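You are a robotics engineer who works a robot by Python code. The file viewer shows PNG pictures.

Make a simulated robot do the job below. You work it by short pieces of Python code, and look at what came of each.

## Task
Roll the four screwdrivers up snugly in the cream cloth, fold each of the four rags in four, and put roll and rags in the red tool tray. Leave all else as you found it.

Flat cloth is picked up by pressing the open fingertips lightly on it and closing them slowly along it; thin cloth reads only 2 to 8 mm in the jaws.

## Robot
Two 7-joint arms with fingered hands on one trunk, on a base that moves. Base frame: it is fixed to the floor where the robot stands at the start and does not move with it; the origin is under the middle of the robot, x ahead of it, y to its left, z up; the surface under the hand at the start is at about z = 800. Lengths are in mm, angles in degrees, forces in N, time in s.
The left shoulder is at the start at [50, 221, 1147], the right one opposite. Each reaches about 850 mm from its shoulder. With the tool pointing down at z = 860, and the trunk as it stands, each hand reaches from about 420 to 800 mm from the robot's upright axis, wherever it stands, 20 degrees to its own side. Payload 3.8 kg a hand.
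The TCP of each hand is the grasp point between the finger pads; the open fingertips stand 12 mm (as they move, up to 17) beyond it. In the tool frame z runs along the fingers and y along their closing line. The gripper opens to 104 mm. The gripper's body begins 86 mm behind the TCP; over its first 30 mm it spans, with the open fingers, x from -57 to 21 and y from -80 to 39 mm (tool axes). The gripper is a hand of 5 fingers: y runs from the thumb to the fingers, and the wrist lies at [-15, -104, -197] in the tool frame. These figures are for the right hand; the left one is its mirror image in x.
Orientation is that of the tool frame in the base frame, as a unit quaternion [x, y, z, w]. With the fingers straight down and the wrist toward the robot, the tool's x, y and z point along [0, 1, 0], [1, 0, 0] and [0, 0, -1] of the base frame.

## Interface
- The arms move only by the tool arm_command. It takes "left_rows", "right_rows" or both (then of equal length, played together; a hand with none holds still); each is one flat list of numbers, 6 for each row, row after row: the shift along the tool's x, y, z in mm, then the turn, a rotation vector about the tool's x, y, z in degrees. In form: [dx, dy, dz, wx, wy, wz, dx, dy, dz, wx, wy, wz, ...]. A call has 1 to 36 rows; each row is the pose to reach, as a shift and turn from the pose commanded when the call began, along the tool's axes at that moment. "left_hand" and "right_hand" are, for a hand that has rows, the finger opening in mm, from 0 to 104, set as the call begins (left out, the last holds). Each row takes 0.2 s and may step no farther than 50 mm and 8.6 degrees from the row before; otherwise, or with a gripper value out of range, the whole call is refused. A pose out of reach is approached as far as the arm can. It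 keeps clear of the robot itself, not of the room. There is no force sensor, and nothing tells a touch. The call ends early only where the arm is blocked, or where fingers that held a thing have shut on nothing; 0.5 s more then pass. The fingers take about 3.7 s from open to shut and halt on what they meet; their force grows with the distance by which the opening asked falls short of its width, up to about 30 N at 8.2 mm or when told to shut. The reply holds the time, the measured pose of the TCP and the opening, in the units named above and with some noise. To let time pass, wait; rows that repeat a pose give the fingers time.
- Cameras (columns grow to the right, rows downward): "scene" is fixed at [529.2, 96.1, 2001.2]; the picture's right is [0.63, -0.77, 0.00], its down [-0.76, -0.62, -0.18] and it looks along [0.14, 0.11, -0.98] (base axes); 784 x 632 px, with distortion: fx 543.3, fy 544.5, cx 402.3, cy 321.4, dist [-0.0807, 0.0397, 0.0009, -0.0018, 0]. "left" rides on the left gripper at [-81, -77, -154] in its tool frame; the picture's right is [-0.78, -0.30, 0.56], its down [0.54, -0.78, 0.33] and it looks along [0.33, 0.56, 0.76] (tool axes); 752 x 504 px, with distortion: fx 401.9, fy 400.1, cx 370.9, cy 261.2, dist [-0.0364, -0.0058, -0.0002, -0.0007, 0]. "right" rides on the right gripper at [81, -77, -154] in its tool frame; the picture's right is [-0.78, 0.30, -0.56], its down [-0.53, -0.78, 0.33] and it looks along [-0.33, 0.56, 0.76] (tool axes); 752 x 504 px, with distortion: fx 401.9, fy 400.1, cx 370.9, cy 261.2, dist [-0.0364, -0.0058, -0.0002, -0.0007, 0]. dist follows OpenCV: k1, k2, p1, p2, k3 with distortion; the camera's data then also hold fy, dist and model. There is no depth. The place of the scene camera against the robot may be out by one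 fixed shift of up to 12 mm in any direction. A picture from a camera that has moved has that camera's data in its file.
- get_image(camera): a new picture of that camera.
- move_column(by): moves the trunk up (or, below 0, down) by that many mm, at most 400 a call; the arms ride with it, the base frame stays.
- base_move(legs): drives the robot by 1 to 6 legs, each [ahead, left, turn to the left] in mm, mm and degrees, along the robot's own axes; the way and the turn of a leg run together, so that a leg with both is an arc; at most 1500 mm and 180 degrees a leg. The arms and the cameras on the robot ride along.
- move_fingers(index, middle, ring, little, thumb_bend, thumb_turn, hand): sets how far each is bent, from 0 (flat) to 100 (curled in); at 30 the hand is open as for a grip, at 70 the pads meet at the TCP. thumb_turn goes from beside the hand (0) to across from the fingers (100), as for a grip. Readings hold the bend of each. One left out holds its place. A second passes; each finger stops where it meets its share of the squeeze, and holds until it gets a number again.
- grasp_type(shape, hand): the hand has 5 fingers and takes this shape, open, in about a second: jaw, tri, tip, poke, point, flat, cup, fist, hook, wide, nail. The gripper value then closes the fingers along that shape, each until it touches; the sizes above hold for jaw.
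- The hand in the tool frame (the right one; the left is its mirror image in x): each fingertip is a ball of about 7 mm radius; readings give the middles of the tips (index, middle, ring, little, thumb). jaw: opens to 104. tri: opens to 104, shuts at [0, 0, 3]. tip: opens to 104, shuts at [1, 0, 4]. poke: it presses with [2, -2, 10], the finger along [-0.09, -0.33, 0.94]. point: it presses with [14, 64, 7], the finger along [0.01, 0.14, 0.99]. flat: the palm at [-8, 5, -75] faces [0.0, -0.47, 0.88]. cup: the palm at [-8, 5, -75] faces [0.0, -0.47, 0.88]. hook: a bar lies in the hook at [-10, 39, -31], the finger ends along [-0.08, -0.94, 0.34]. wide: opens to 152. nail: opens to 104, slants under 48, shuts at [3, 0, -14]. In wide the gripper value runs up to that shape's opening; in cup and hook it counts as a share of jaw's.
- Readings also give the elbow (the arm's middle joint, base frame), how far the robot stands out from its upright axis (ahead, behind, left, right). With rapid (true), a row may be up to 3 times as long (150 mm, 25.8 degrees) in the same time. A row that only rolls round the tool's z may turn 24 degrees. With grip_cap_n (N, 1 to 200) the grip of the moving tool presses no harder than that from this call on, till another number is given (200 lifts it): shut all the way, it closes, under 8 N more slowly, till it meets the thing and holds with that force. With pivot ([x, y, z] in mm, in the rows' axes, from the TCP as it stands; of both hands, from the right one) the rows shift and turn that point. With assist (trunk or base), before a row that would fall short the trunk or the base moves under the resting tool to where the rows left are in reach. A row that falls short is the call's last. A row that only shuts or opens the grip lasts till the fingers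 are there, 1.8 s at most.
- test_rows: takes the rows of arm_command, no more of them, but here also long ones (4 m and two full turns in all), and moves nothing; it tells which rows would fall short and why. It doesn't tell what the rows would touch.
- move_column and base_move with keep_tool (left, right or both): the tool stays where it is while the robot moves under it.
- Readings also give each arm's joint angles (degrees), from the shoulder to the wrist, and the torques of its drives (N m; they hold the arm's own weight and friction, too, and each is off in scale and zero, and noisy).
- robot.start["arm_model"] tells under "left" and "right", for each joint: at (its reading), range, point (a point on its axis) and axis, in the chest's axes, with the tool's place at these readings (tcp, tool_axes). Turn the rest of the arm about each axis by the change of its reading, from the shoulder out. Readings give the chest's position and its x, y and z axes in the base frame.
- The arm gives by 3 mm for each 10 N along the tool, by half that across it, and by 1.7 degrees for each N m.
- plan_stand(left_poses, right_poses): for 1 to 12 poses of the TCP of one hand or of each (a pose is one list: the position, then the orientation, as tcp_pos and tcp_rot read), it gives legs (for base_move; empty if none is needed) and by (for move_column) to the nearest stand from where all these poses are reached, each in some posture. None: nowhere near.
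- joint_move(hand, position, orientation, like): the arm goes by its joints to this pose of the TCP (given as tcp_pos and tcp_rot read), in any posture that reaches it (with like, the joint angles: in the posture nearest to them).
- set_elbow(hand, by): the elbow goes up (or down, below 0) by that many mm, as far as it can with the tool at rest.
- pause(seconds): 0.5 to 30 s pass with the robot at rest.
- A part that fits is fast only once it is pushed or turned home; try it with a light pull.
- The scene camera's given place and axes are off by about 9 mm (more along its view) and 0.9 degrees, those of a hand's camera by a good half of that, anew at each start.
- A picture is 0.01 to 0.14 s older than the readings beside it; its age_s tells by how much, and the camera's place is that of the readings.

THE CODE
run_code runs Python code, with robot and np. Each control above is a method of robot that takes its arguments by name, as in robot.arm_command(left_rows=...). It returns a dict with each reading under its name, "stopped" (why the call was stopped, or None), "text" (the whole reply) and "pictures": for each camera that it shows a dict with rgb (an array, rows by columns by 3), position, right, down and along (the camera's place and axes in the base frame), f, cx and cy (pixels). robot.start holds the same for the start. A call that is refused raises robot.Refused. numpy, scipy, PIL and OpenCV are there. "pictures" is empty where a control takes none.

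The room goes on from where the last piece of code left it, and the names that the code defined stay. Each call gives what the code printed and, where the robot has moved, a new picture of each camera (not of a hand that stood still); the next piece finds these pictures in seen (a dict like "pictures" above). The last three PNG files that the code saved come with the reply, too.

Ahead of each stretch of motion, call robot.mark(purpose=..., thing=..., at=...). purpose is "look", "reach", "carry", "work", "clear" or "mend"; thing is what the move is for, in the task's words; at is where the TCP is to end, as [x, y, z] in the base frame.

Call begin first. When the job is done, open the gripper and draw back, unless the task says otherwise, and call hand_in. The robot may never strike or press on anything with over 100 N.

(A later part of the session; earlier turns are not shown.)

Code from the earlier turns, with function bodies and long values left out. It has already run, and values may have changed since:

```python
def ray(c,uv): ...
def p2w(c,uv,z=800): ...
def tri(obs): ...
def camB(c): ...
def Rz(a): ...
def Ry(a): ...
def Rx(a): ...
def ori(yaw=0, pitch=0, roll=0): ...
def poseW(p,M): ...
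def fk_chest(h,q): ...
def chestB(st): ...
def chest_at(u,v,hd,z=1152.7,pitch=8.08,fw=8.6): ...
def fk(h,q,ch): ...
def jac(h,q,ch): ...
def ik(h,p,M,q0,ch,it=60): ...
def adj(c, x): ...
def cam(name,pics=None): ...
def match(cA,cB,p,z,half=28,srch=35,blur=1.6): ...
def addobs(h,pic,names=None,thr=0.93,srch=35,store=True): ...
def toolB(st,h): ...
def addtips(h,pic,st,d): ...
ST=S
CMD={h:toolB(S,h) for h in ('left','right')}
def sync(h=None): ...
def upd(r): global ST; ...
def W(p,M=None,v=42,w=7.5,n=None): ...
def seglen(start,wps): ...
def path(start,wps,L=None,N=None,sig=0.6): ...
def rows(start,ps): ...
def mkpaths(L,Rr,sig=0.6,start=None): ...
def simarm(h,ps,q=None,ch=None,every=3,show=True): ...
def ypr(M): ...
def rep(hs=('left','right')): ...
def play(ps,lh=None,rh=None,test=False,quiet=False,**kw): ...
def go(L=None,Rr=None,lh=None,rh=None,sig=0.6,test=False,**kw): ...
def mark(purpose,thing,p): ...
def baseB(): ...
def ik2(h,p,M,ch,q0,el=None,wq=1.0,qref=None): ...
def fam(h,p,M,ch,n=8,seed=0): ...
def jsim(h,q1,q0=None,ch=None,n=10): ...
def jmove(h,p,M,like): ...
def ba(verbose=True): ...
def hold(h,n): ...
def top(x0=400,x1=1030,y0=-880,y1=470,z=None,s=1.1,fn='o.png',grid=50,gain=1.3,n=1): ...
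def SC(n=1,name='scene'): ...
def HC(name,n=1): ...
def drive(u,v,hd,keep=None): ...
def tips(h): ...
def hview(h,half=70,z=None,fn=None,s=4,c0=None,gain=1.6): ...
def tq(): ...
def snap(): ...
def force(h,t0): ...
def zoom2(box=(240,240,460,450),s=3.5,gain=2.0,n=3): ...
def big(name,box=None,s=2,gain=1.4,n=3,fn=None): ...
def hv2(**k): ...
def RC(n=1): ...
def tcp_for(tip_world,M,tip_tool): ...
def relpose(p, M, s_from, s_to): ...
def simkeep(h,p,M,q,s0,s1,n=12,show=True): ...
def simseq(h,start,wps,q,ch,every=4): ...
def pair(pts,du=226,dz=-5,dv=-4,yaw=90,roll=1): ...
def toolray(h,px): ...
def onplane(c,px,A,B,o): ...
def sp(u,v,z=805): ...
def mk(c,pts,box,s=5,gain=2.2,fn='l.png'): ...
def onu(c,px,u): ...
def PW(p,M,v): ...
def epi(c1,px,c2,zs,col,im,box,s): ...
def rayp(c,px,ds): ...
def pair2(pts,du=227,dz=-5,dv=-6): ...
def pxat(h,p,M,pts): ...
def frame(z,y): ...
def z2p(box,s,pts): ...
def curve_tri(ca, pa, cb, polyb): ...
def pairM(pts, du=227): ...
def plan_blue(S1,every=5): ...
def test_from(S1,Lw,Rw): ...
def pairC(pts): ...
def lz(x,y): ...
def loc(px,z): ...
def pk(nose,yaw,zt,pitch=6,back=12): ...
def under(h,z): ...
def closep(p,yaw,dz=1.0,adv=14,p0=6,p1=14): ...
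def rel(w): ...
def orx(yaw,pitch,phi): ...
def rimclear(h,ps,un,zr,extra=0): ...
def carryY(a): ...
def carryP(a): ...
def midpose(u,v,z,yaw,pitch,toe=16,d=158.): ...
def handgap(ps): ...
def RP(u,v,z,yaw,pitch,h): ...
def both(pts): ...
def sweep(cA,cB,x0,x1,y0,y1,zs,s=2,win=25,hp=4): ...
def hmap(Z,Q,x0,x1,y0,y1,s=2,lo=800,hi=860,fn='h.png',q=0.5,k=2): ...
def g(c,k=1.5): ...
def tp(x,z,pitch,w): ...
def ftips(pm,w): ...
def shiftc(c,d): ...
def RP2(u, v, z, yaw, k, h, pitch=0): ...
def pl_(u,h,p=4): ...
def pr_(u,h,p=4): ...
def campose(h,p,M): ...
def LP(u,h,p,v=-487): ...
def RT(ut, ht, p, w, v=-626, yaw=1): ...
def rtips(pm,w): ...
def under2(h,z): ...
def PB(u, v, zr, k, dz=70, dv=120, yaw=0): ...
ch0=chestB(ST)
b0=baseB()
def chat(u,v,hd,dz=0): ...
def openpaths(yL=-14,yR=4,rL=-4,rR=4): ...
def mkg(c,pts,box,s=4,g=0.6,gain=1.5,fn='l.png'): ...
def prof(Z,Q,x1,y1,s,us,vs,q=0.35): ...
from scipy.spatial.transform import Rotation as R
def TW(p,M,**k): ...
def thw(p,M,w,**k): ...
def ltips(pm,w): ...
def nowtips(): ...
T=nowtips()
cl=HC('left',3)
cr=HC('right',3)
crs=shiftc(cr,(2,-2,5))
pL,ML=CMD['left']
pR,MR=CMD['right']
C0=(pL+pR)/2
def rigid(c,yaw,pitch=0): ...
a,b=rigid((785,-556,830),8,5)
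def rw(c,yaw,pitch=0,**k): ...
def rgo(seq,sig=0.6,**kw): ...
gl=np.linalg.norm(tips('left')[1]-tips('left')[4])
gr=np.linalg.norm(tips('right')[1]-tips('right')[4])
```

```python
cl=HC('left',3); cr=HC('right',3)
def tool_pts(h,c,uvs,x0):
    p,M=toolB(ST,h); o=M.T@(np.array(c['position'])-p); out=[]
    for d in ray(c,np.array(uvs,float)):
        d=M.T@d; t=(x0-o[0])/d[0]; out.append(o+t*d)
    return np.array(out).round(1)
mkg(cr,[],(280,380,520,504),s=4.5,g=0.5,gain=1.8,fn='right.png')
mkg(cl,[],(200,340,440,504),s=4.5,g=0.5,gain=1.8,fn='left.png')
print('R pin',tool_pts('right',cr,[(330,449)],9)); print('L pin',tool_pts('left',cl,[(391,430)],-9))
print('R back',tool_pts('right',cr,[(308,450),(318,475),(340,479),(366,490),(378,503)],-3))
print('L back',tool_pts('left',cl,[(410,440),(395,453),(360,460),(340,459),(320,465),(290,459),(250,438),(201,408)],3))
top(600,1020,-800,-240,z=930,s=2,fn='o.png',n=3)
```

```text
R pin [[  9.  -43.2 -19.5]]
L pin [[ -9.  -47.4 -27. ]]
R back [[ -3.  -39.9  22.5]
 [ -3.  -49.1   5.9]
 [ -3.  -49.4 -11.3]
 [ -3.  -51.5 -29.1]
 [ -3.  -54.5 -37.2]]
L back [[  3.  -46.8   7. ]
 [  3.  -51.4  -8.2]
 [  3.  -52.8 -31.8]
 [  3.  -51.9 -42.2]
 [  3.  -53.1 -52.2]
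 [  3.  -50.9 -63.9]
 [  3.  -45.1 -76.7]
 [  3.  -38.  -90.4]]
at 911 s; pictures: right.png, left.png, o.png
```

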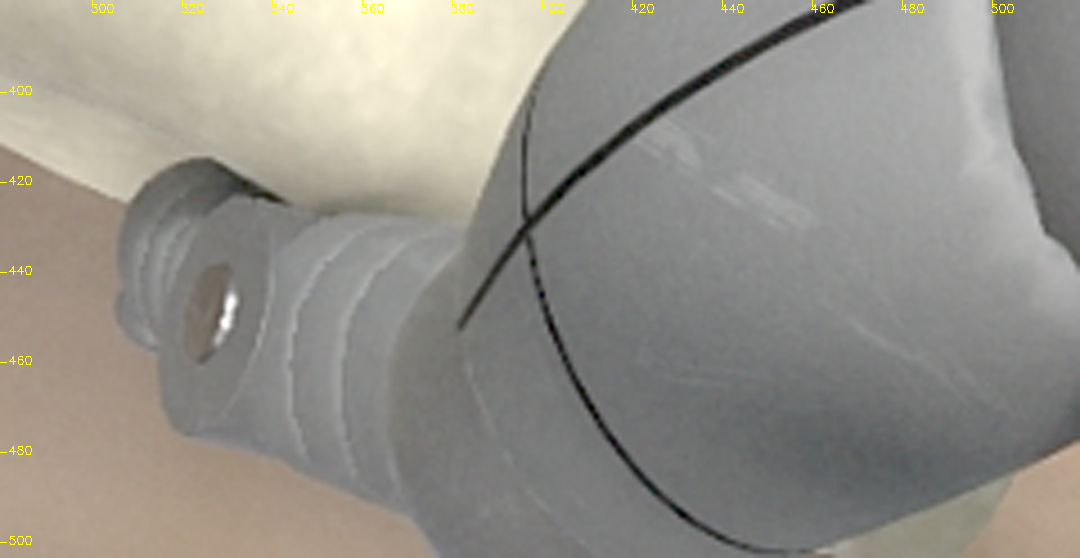

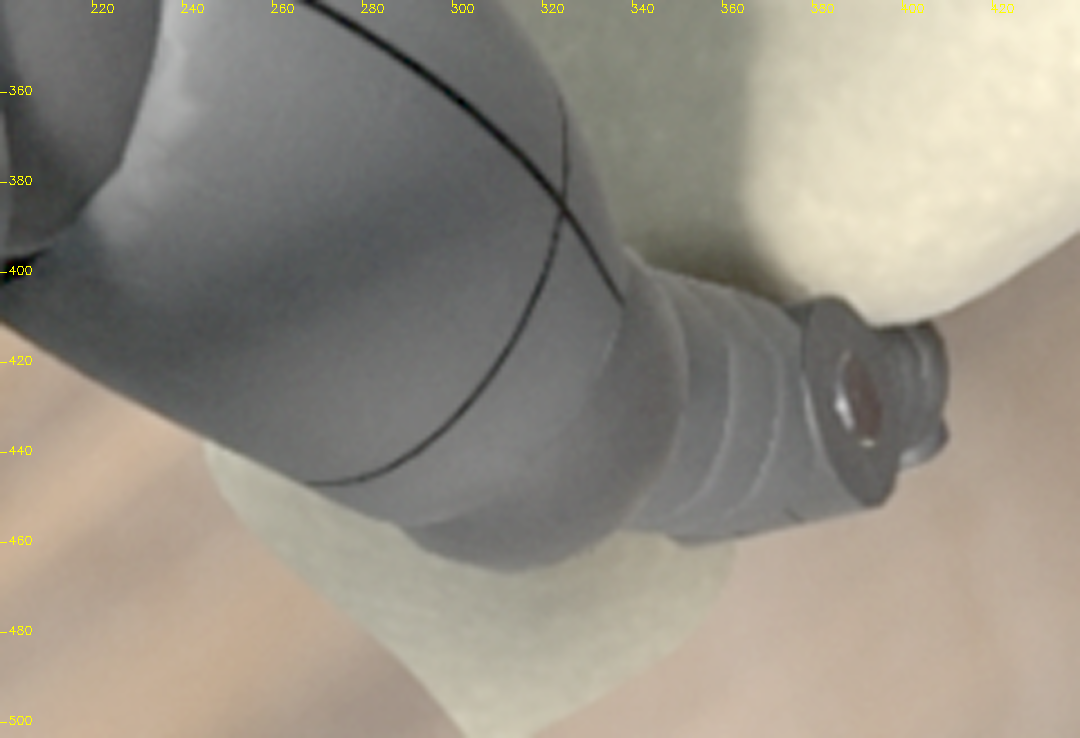

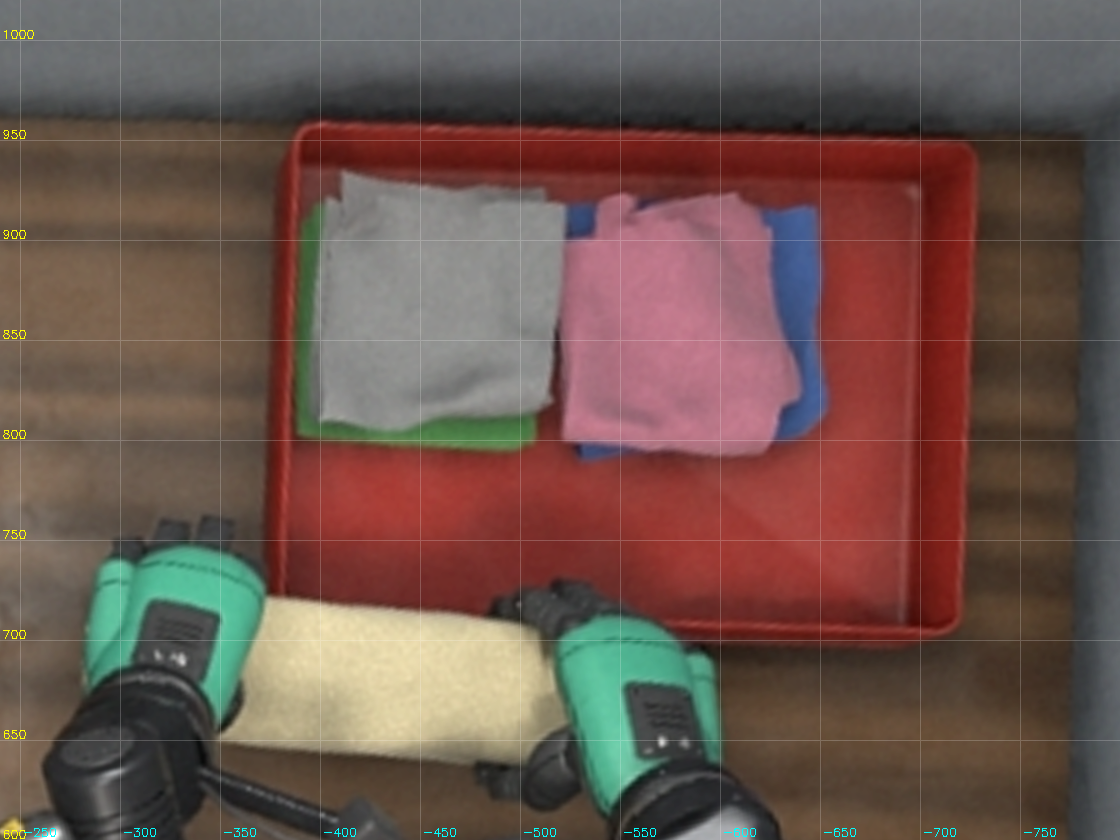

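```python
pL,ML=CMD['left']; pR,MR=CMD['right']; C0=(pL+pR)/2; print(C0)
def rigid(c,yaw,pitch=0):
    A=Rz(yaw)
    if pitch:
        ax=Rz(yaw-5)@np.array([0,1.,0])
        A=R.from_rotvec(-ax*np.radians(pitch)).as_matrix()@A
    c=np.array(c,float)
    return (c+A@(pL-C0),A@ML),(c+A@(pR-C0),A@MR)
seq=[(((765,-520,918),2),dict(v=26)),(((797,-556,905),3),dict(v=20)),(((798,-557,875),3),dict(v=14))]
ww=[rw(*s[0],**s[1]) for s in seq]
go([w[0] for w in ww],[w[1] for w in ww],test=True)
```

```text
[ 679.  -414.5  916.1]
left 0 [ 698.5 -353.5  918.2] q [ 74.  43. -82. 103.  45. -59.  65.] err 0.0 0.0 elb [ 454.   10. 1132.] wr [ 606. -281. 1108.]
left 3 [ 744.6 -411.6  919.3] q [ 76.  28. -82.  85.  46. -59.  63.] err 0.0 0.0 elb [ 483.  -58. 1129.] wr [ 650. -341. 1109.]
left 6 [ 787.4 -464.1  913.8] q [ 78.  13. -82.  64.  48. -55.  58.] err 0.0 0.0 elb [ 494. -134. 1131.] wr [ 692. -395. 1104.]
left 9 [ 804.6 -484.   884.8] q [ 76.   5. -82.  50.  49. -50.  54.] err 0.0 0.0 elb [ 488. -176. 1124.] wr [ 708. -416. 1075.]
left 10 [ 804.8 -484.3  876.9] q [ 76.   5. -82.  48.  49. -49.  54.] err 0.1 0.0 elb [ 487. -179. 1121.] wr [ 709. -416. 1067.]
right 0 [ 677.8 -498.1  914.4] q [ 36.  26. -37. 104.  25. -75.  41.] err 0.0 0.0 elb [ 295. -706.  994.] wr [ 562. -544. 1100.]
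right 3 [ 726.7 -556.5  915.5] q [ 42.  27. -33.  91.  33. -69.  30.] err 0.0 0.0 elb [ 313. -715. 1014.] wr [ 611. -605. 1101.]
right 6 [ 772.4 -609.4  910. ] q [ 49.  26. -32.  75.  41. -63.  18.] err 0.0 0.0 elb [ 338. -713. 1036.] wr [ 658. -660. 1095.]
right 9 [ 790.9 -629.4  881. ] q [ 51.  24. -32.  64.  43. -58.  10.] err 0.0 0.0 elb [ 349. -704. 1042.] wr [ 677. -681. 1067.]
right 10 [ 791.2 -629.7  873.1] q [ 51.  23. -32.  63.  43. -57.  10.] err 0.1 0.0 elb [ 349. -702. 1040.] wr [ 677. -681. 1059.]
11 rows: every row is in reach
left fingertips at the last pose, as now bent (base frame): [[974.0, -94.0, 876.0], [968.0, -78.0, 874.0], [960.0, -63.0, 876.0], [959.0, -45.0, 885.0], [898.0, -101.0, 876.0]]
right fingertips at the last pose, as now bent (base frame): [[1016.0, -207.0, 874.0], [1014.0, -227.0, 870.0], [1015.0, -245.0, 871.0], [1025.0, -259.0, 880.0], [953.0, -242.0, 870.0]]
at 911 s; pictures: scene
```

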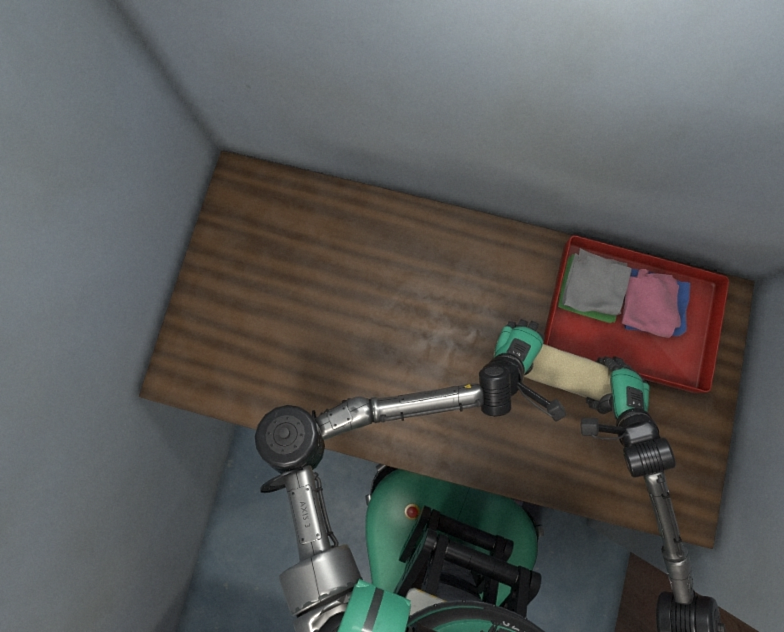

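```python
mark('carry','roll',(790,-557,828))
rgo(seq)
print(tips('left').round(),tips('right').round())
cl=HC('left',3); cr=HC('right',3)
mkg(cl,[],(0,0,752,504),s=1.5,g=0.8,gain=1.3,fn='left.png')
mkg(cr,[],(0,0,752,504),s=1.5,g=0.8,gain=1.3,fn='right.png')
top(640,1020,-800,-340,z=860,s=2.4,fn='o.png',n=3)
```

```text
left p [ 806.2 -482.2  877.9] dev [1.4 2.1 1. ] ypr [-11.3   1.   -9.7] w 50.8 elb [ 486. -176. 1120.] q [ 75.   5. -81.  49.  48. -49.  53.]
right p [ 792.4 -627.8  873. ] dev [ 1.2  1.9 -0.1] ypr [-0.5  2.3 11.1] w 45.0 elb [ 351. -699. 1041.] q [ 51.  23. -32.  62.  43. -57.   9.]
t 913.3 base [ 148.9 -343.5] -8.0 chest [ 141.4 -346.8 1214.9] stopped None
[[ 839. -494.  875.]
 [ 841. -478.  872.]
 [ 840. -462.  873.]
 [ 840. -445.  882.]
 [ 768. -471.  874.]] [[ 832. -622.  871.]
 [ 821. -639.  868.]
 [ 813. -656.  869.]
 [ 817. -672.  878.]
 [ 760. -627.  868.]]
at 913 s; pictures: scene, right, left, left.png, right.png, o.png
```

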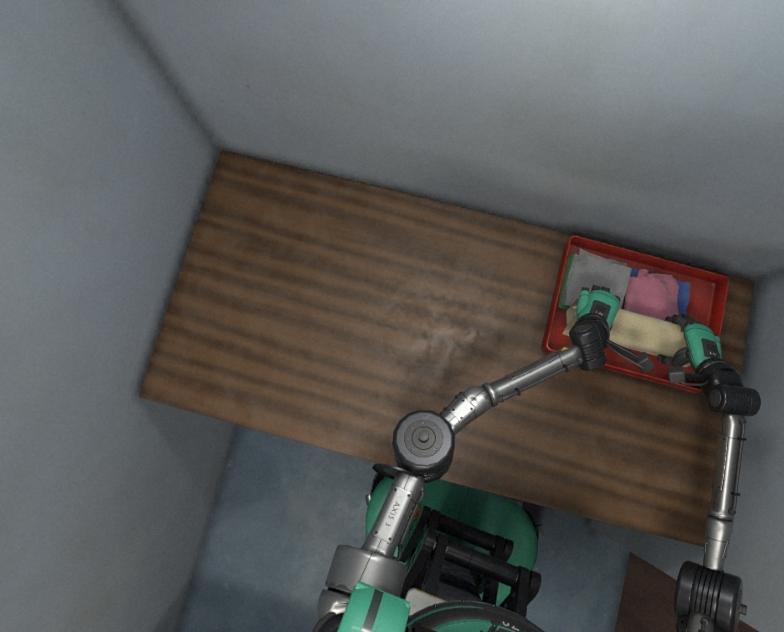

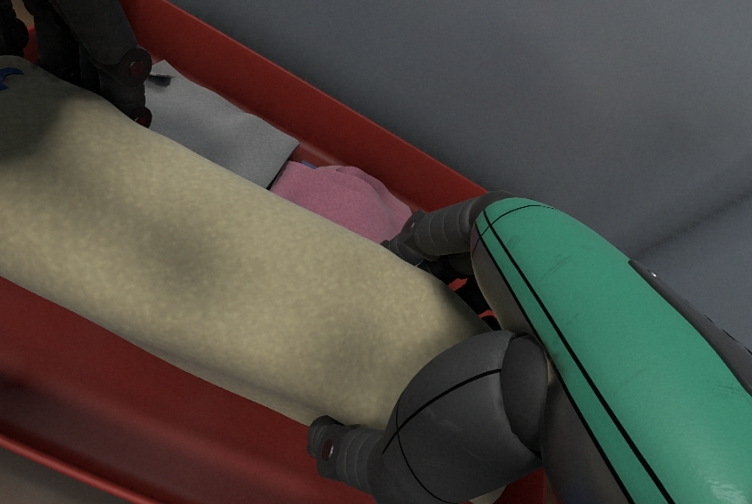

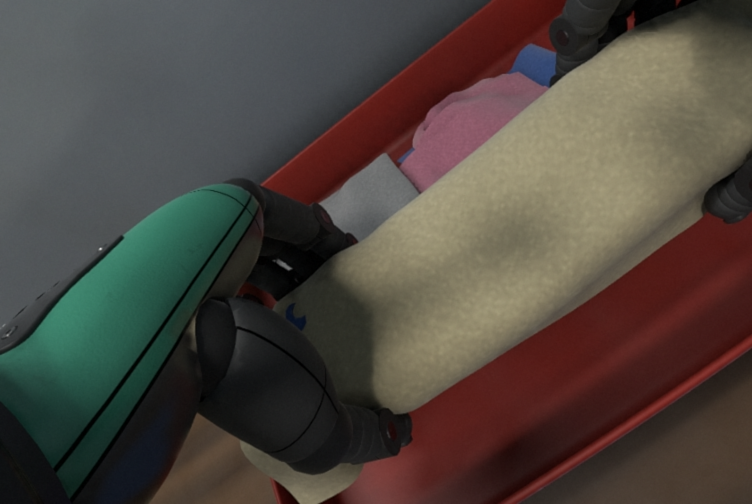

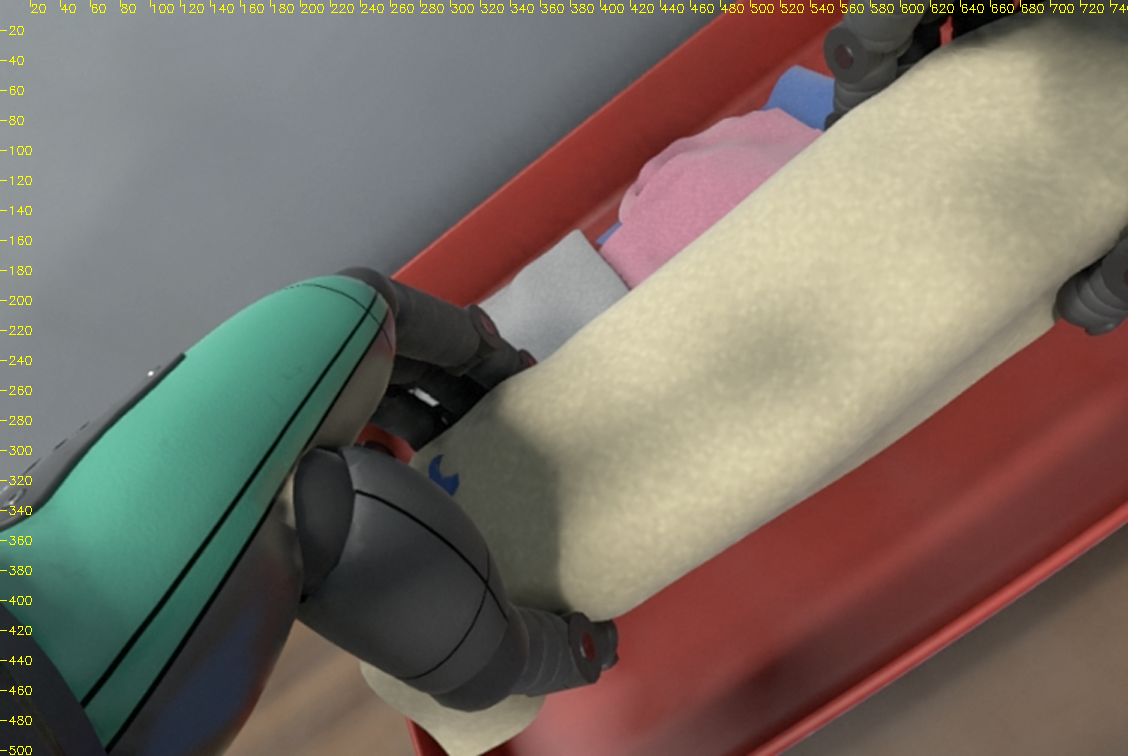

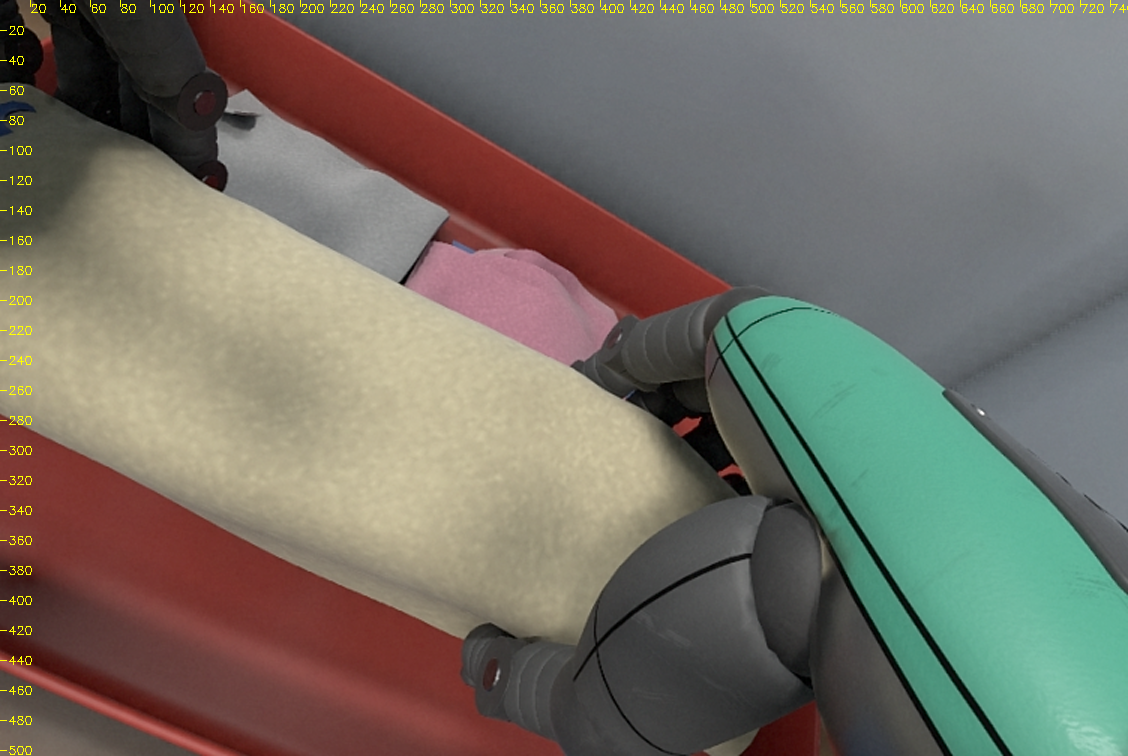

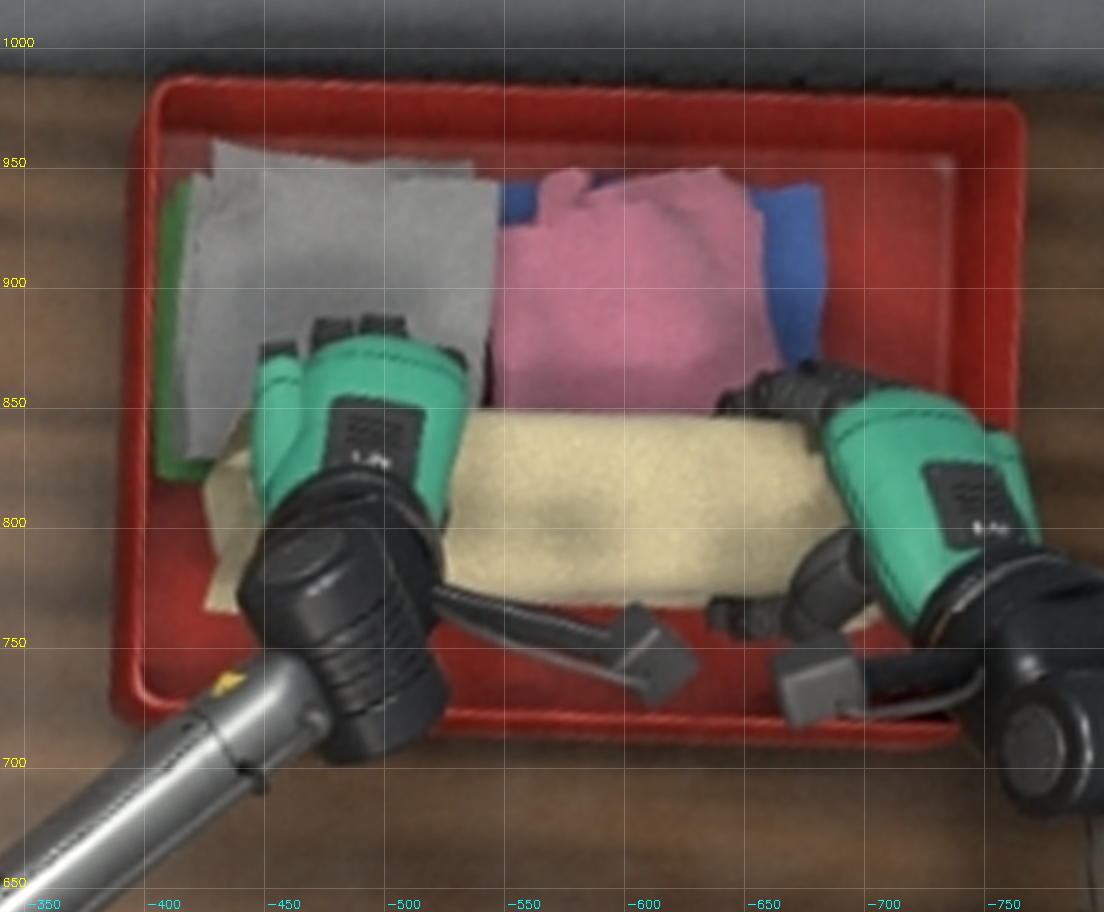

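```python
mkg(cl,[],(460,300,752,504),s=3.6,g=0.6,gain=1.8,fn='left.png')
mkg(cr,[],(0,330,260,504),s=4,g=0.6,gain=1.8,fn='right.png')
print('L rim',p2w(cl,np.array([(500,500),(620,419),(750,333)],float),855).round(1).tolist())
print('R rim',p2w(cr,np.array([(2,433),(80,467),(160,501)],float),852).round(1).tolist())
```

```text
L rim [[726.0, -487.3, 855.0], [725.0, -543.0, 855.0], [722.2, -600.2, 855.0]]
R rim [[719.6, -522.4, 852.0], [719.0, -550.4, 852.0], [718.0, -580.2, 852.0]]
at 913 s; pictures: left.png, right.png
```

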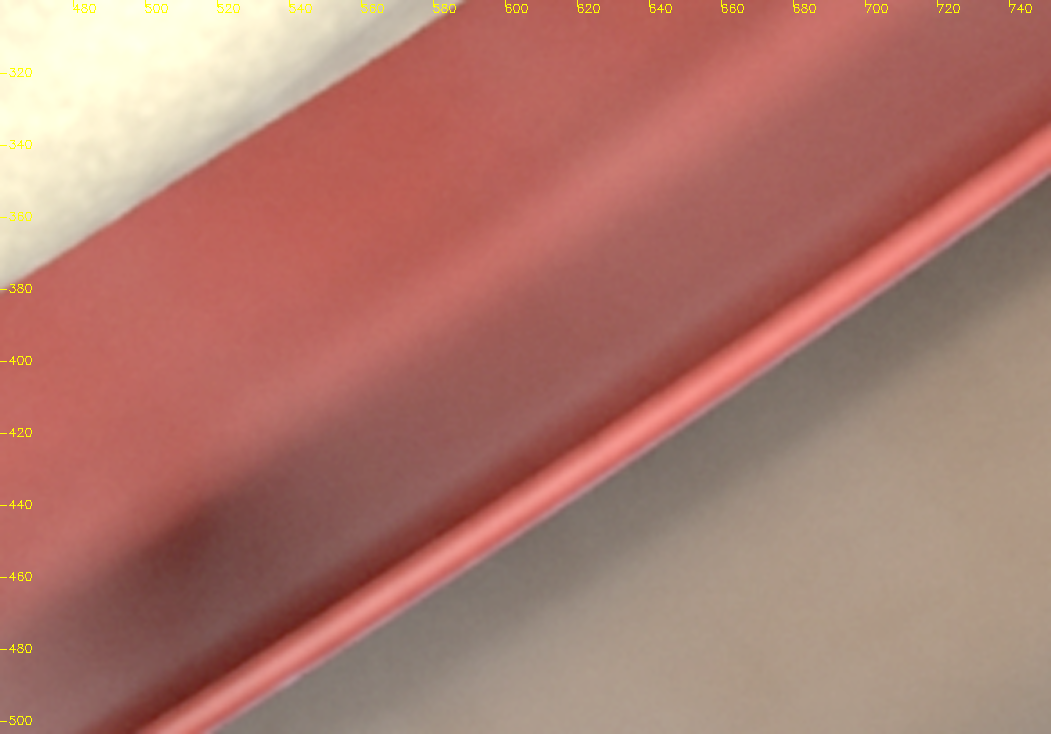

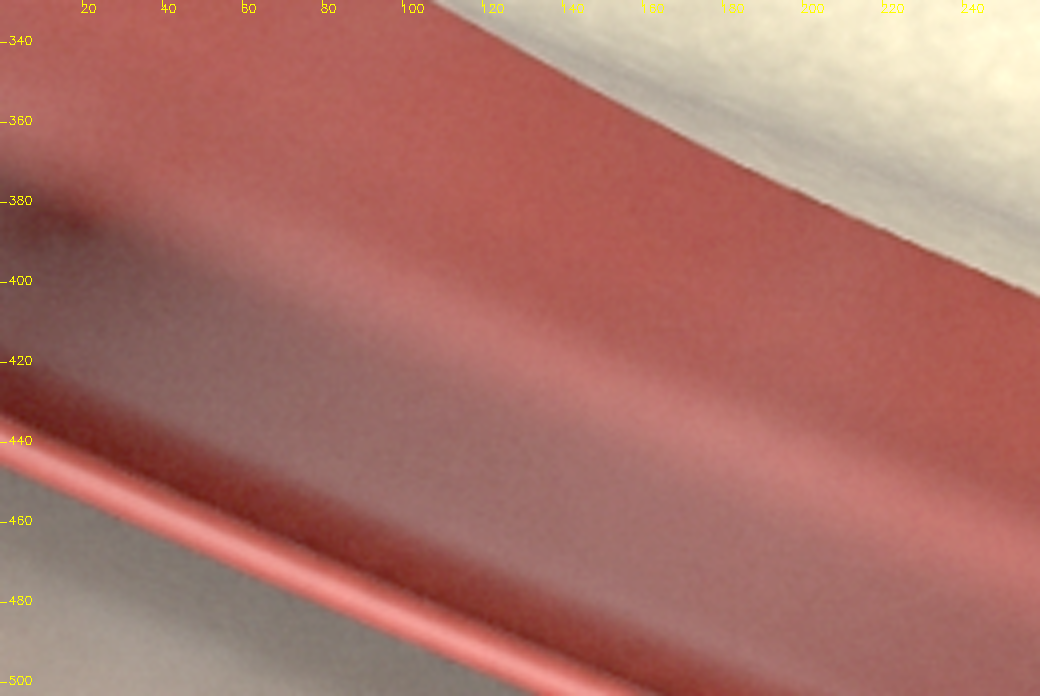

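```python
seq=[(((792,-557,845),3.3),dict(v=12)),(((790,-557,826),3.3),dict(v=9)),(((784.5,-557,823),3.3),dict(v=4))]
mark('carry','roll',(785,-557,823))
t0=snap()
rgo(seq,sig=0.5)
print(tips('left').round(),tips('right').round())
cl=HC('left',3); cr=HC('right',3)
mkg(cl,[],(0,0,752,504),s=1.5,g=0.7,gain=1.4,fn='left.png')
mkg(cr,[],(0,0,752,504),s=1.5,g=0.7,gain=1.4,fn='right.png')
top(640,1020,-800,-340,z=830,s=2.4,fn='o.png',n=3)
```

```text
left p [ 793.6 -482.6  827.6] dev [2.7 1.6 2.7] ypr [-10.9   1.7  -9.6] w 48.2 elb [ 476. -182. 1097.] q [ 71.   4. -83.  47.  43. -45.  57.]
right p [ 779.7 -628.1  822.3] dev [1.6 1.6 1.2] ypr [-0.2  2.2 11.2] w 45.0 elb [ 339. -694. 1025.] q [ 47.  22. -32.  60.  43. -51.   7.]
t 915.2 base [ 148.9 -343.5] -8.0 chest [ 140.6 -346.9 1215.1] stopped None
[[ 826. -495.  825.]
 [ 827. -479.  820.]
 [ 826. -461.  824.]
 [ 825. -444.  832.]
 [ 755. -472.  823.]] [[ 819. -622.  820.]
 [ 809. -639.  818.]
 [ 800. -656.  818.]
 [ 804. -673.  827.]
 [ 747. -627.  817.]]
at 917 s; pictures: scene, right, left, left.png, right.png, o.png
```

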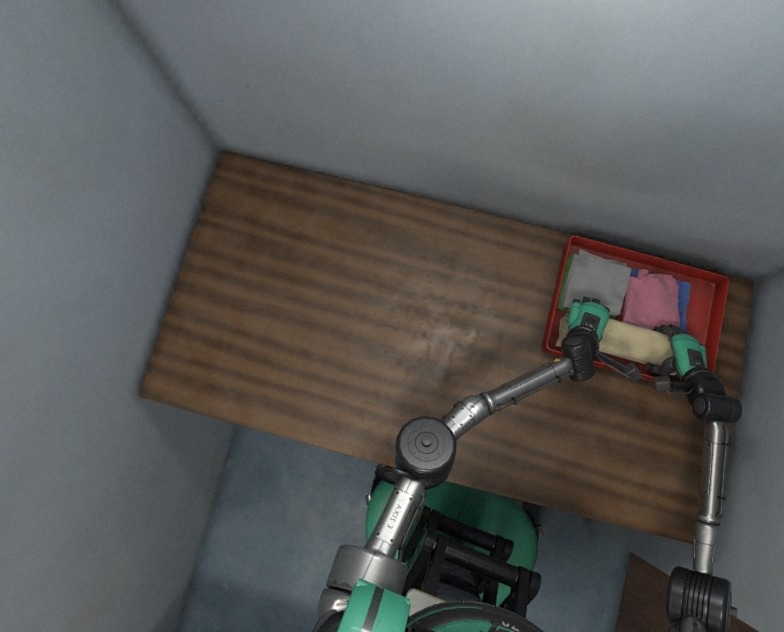

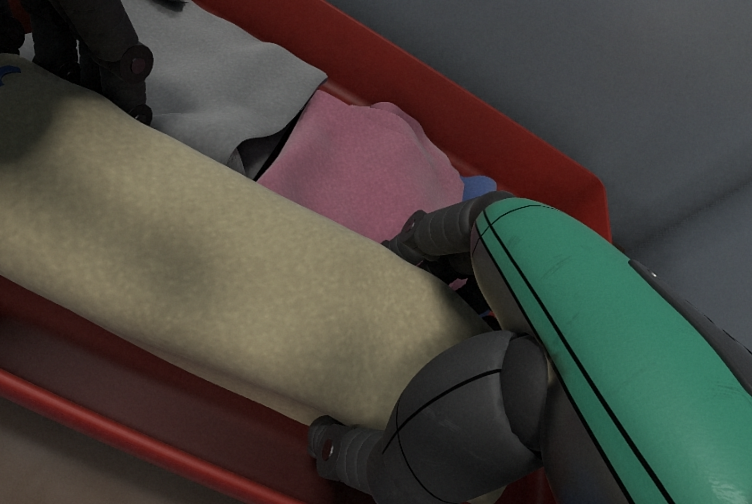

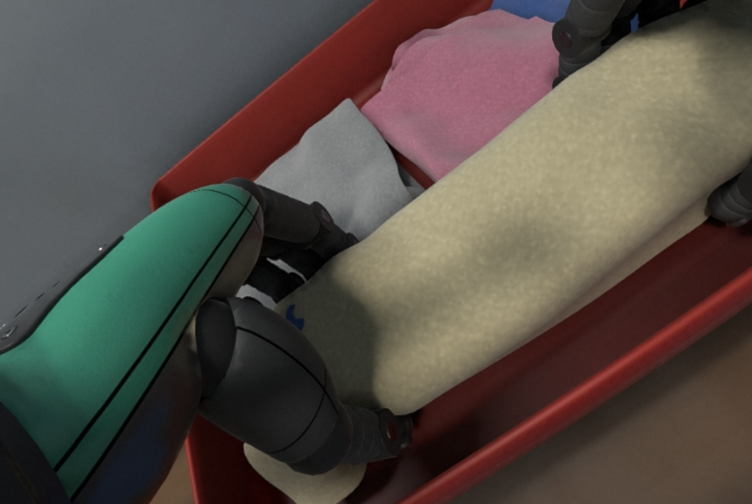

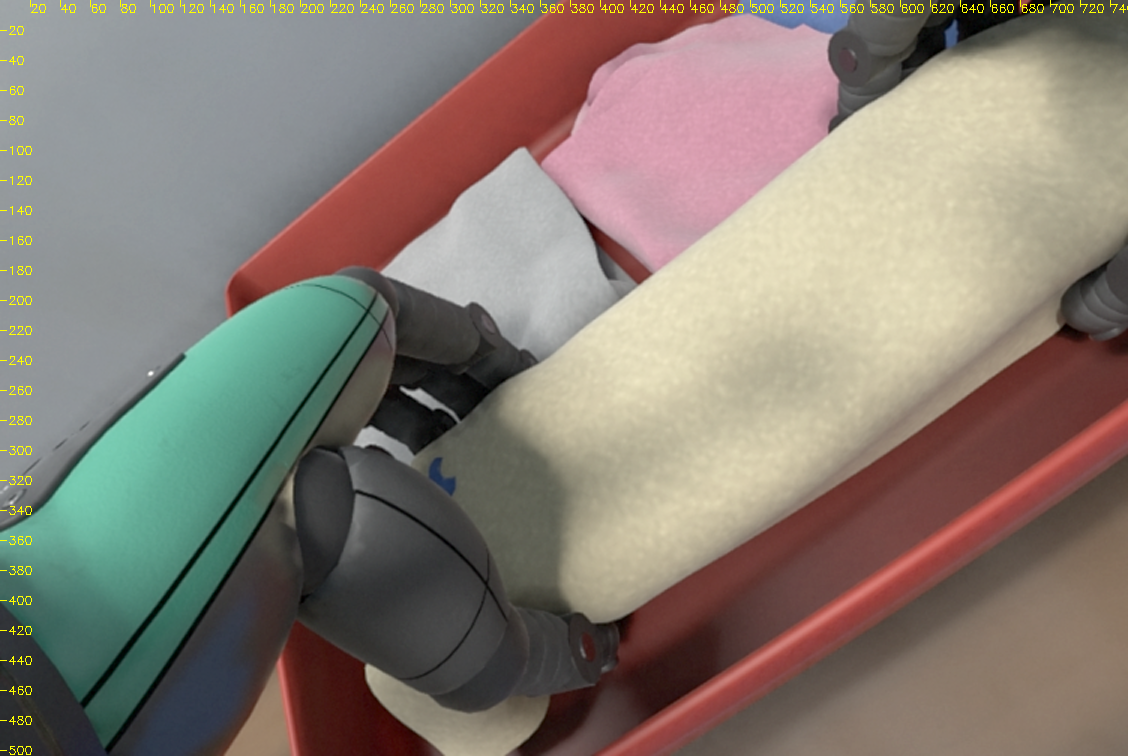

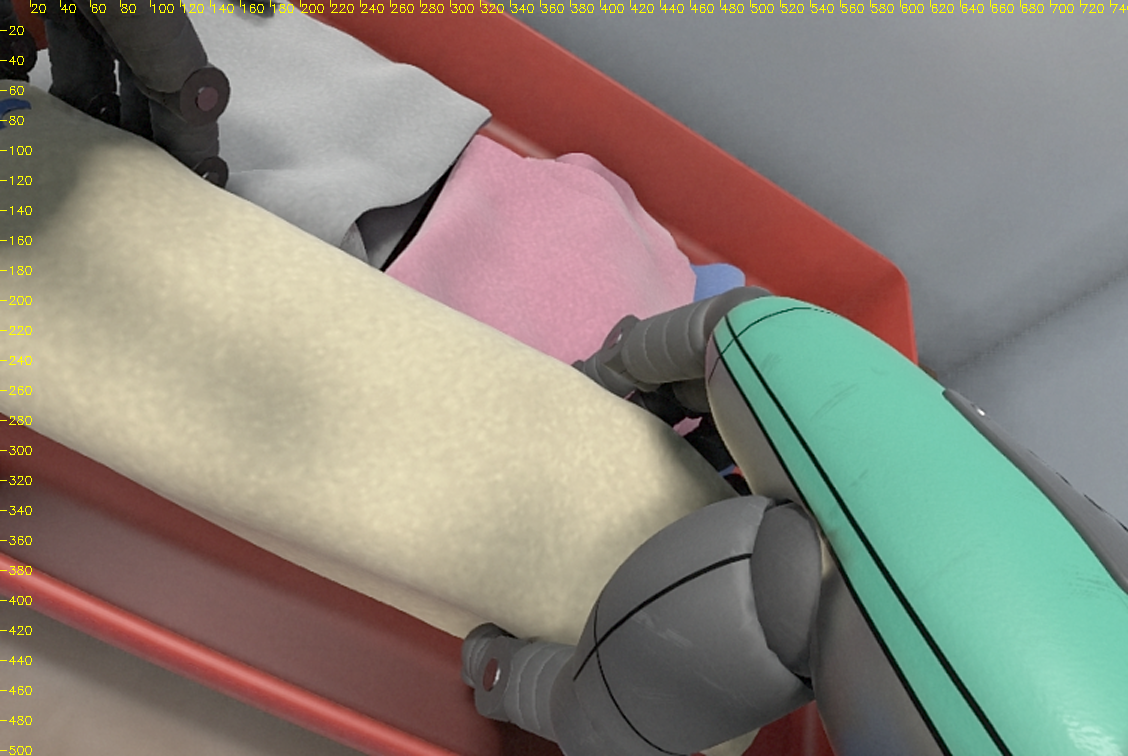

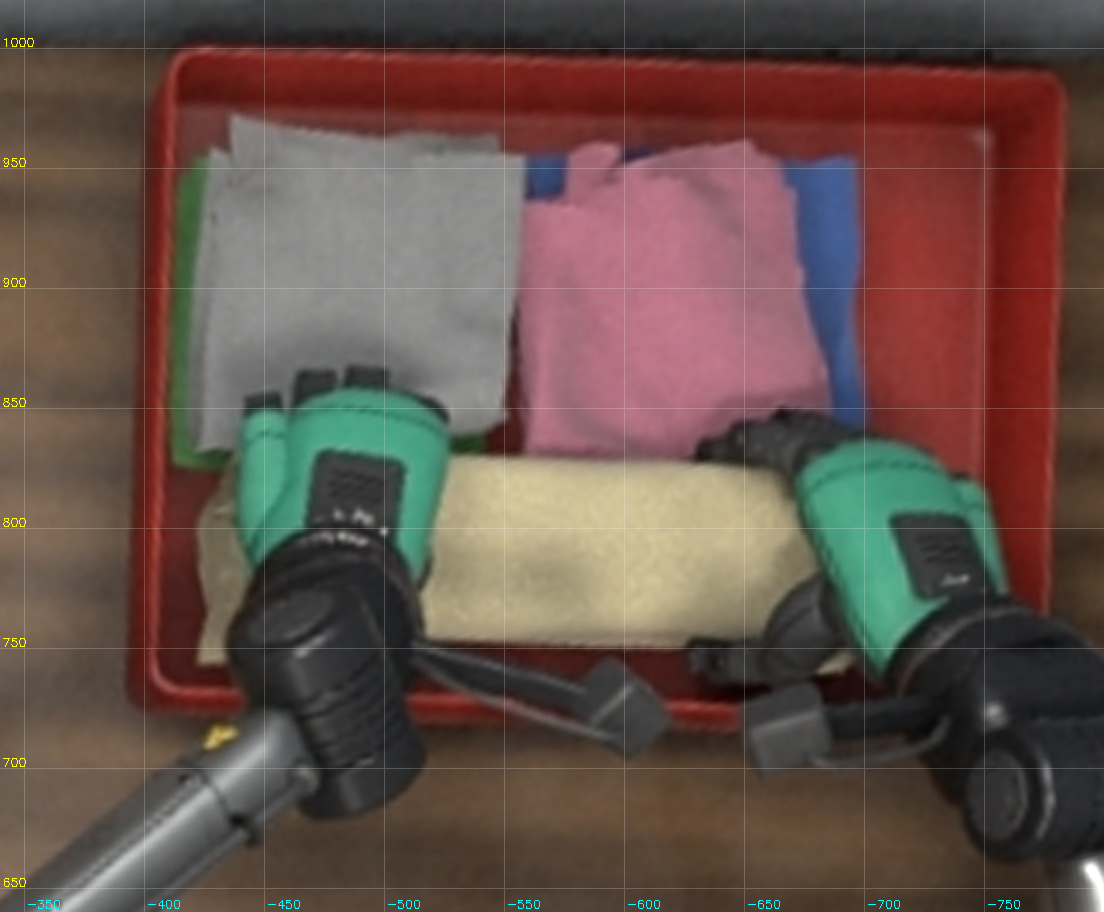

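```python
mark('clear','roll',(785,-557,826))
rgo([(((784.5,-557,825),3.3),dict(n=6))],sig=0.3,lh=73,rh=73)
print(tips('left').round(),tips('right').round())
cl=HC('left',3); cr=HC('right',3)
mkg(cl,[],(0,0,752,504),s=1.5,g=0.7,gain=1.4,fn='left.png')
mkg(cr,[],(0,0,752,504),s=1.5,g=0.7,gain=1.4,fn='right.png')
top(640,1020,-800,-340,z=830,s=2.4,fn='o.png',n=3)
```

```text
left p [ 791.6 -485.5  830.4] dev [ 0.7 -1.2  3.5] ypr [-10.6   0.9 -10. ] w 73.2 elb [ 476. -183. 1098.] q [ 71.   3. -82.  47.  44. -46.  57.]
right p [ 779.5 -625.4  824.5] dev [1.4 4.3 1.4] ypr [ 0.1  2.8 11.3] w 71.8 elb [ 337. -695. 1024.] q [ 46.  22. -32.  61.  43. -51.   7.]
t 919.7 base [ 148.9 -343.5] -8.0 chest [ 140.6 -346.8 1215. ] stopped None
[[ 834. -499.  829.]
 [ 837. -484.  826.]
 [ 840. -467.  826.]
 [ 844. -449.  838.]
 [ 747. -478.  827.]] [[ 823. -619.  824.]
 [ 823. -635.  820.]
 [ 824. -653.  822.]
 [ 822. -669.  830.]
 [ 735. -626.  820.]]
at 920 s; pictures: scene, right, left, left.png, right.png, o.png
```

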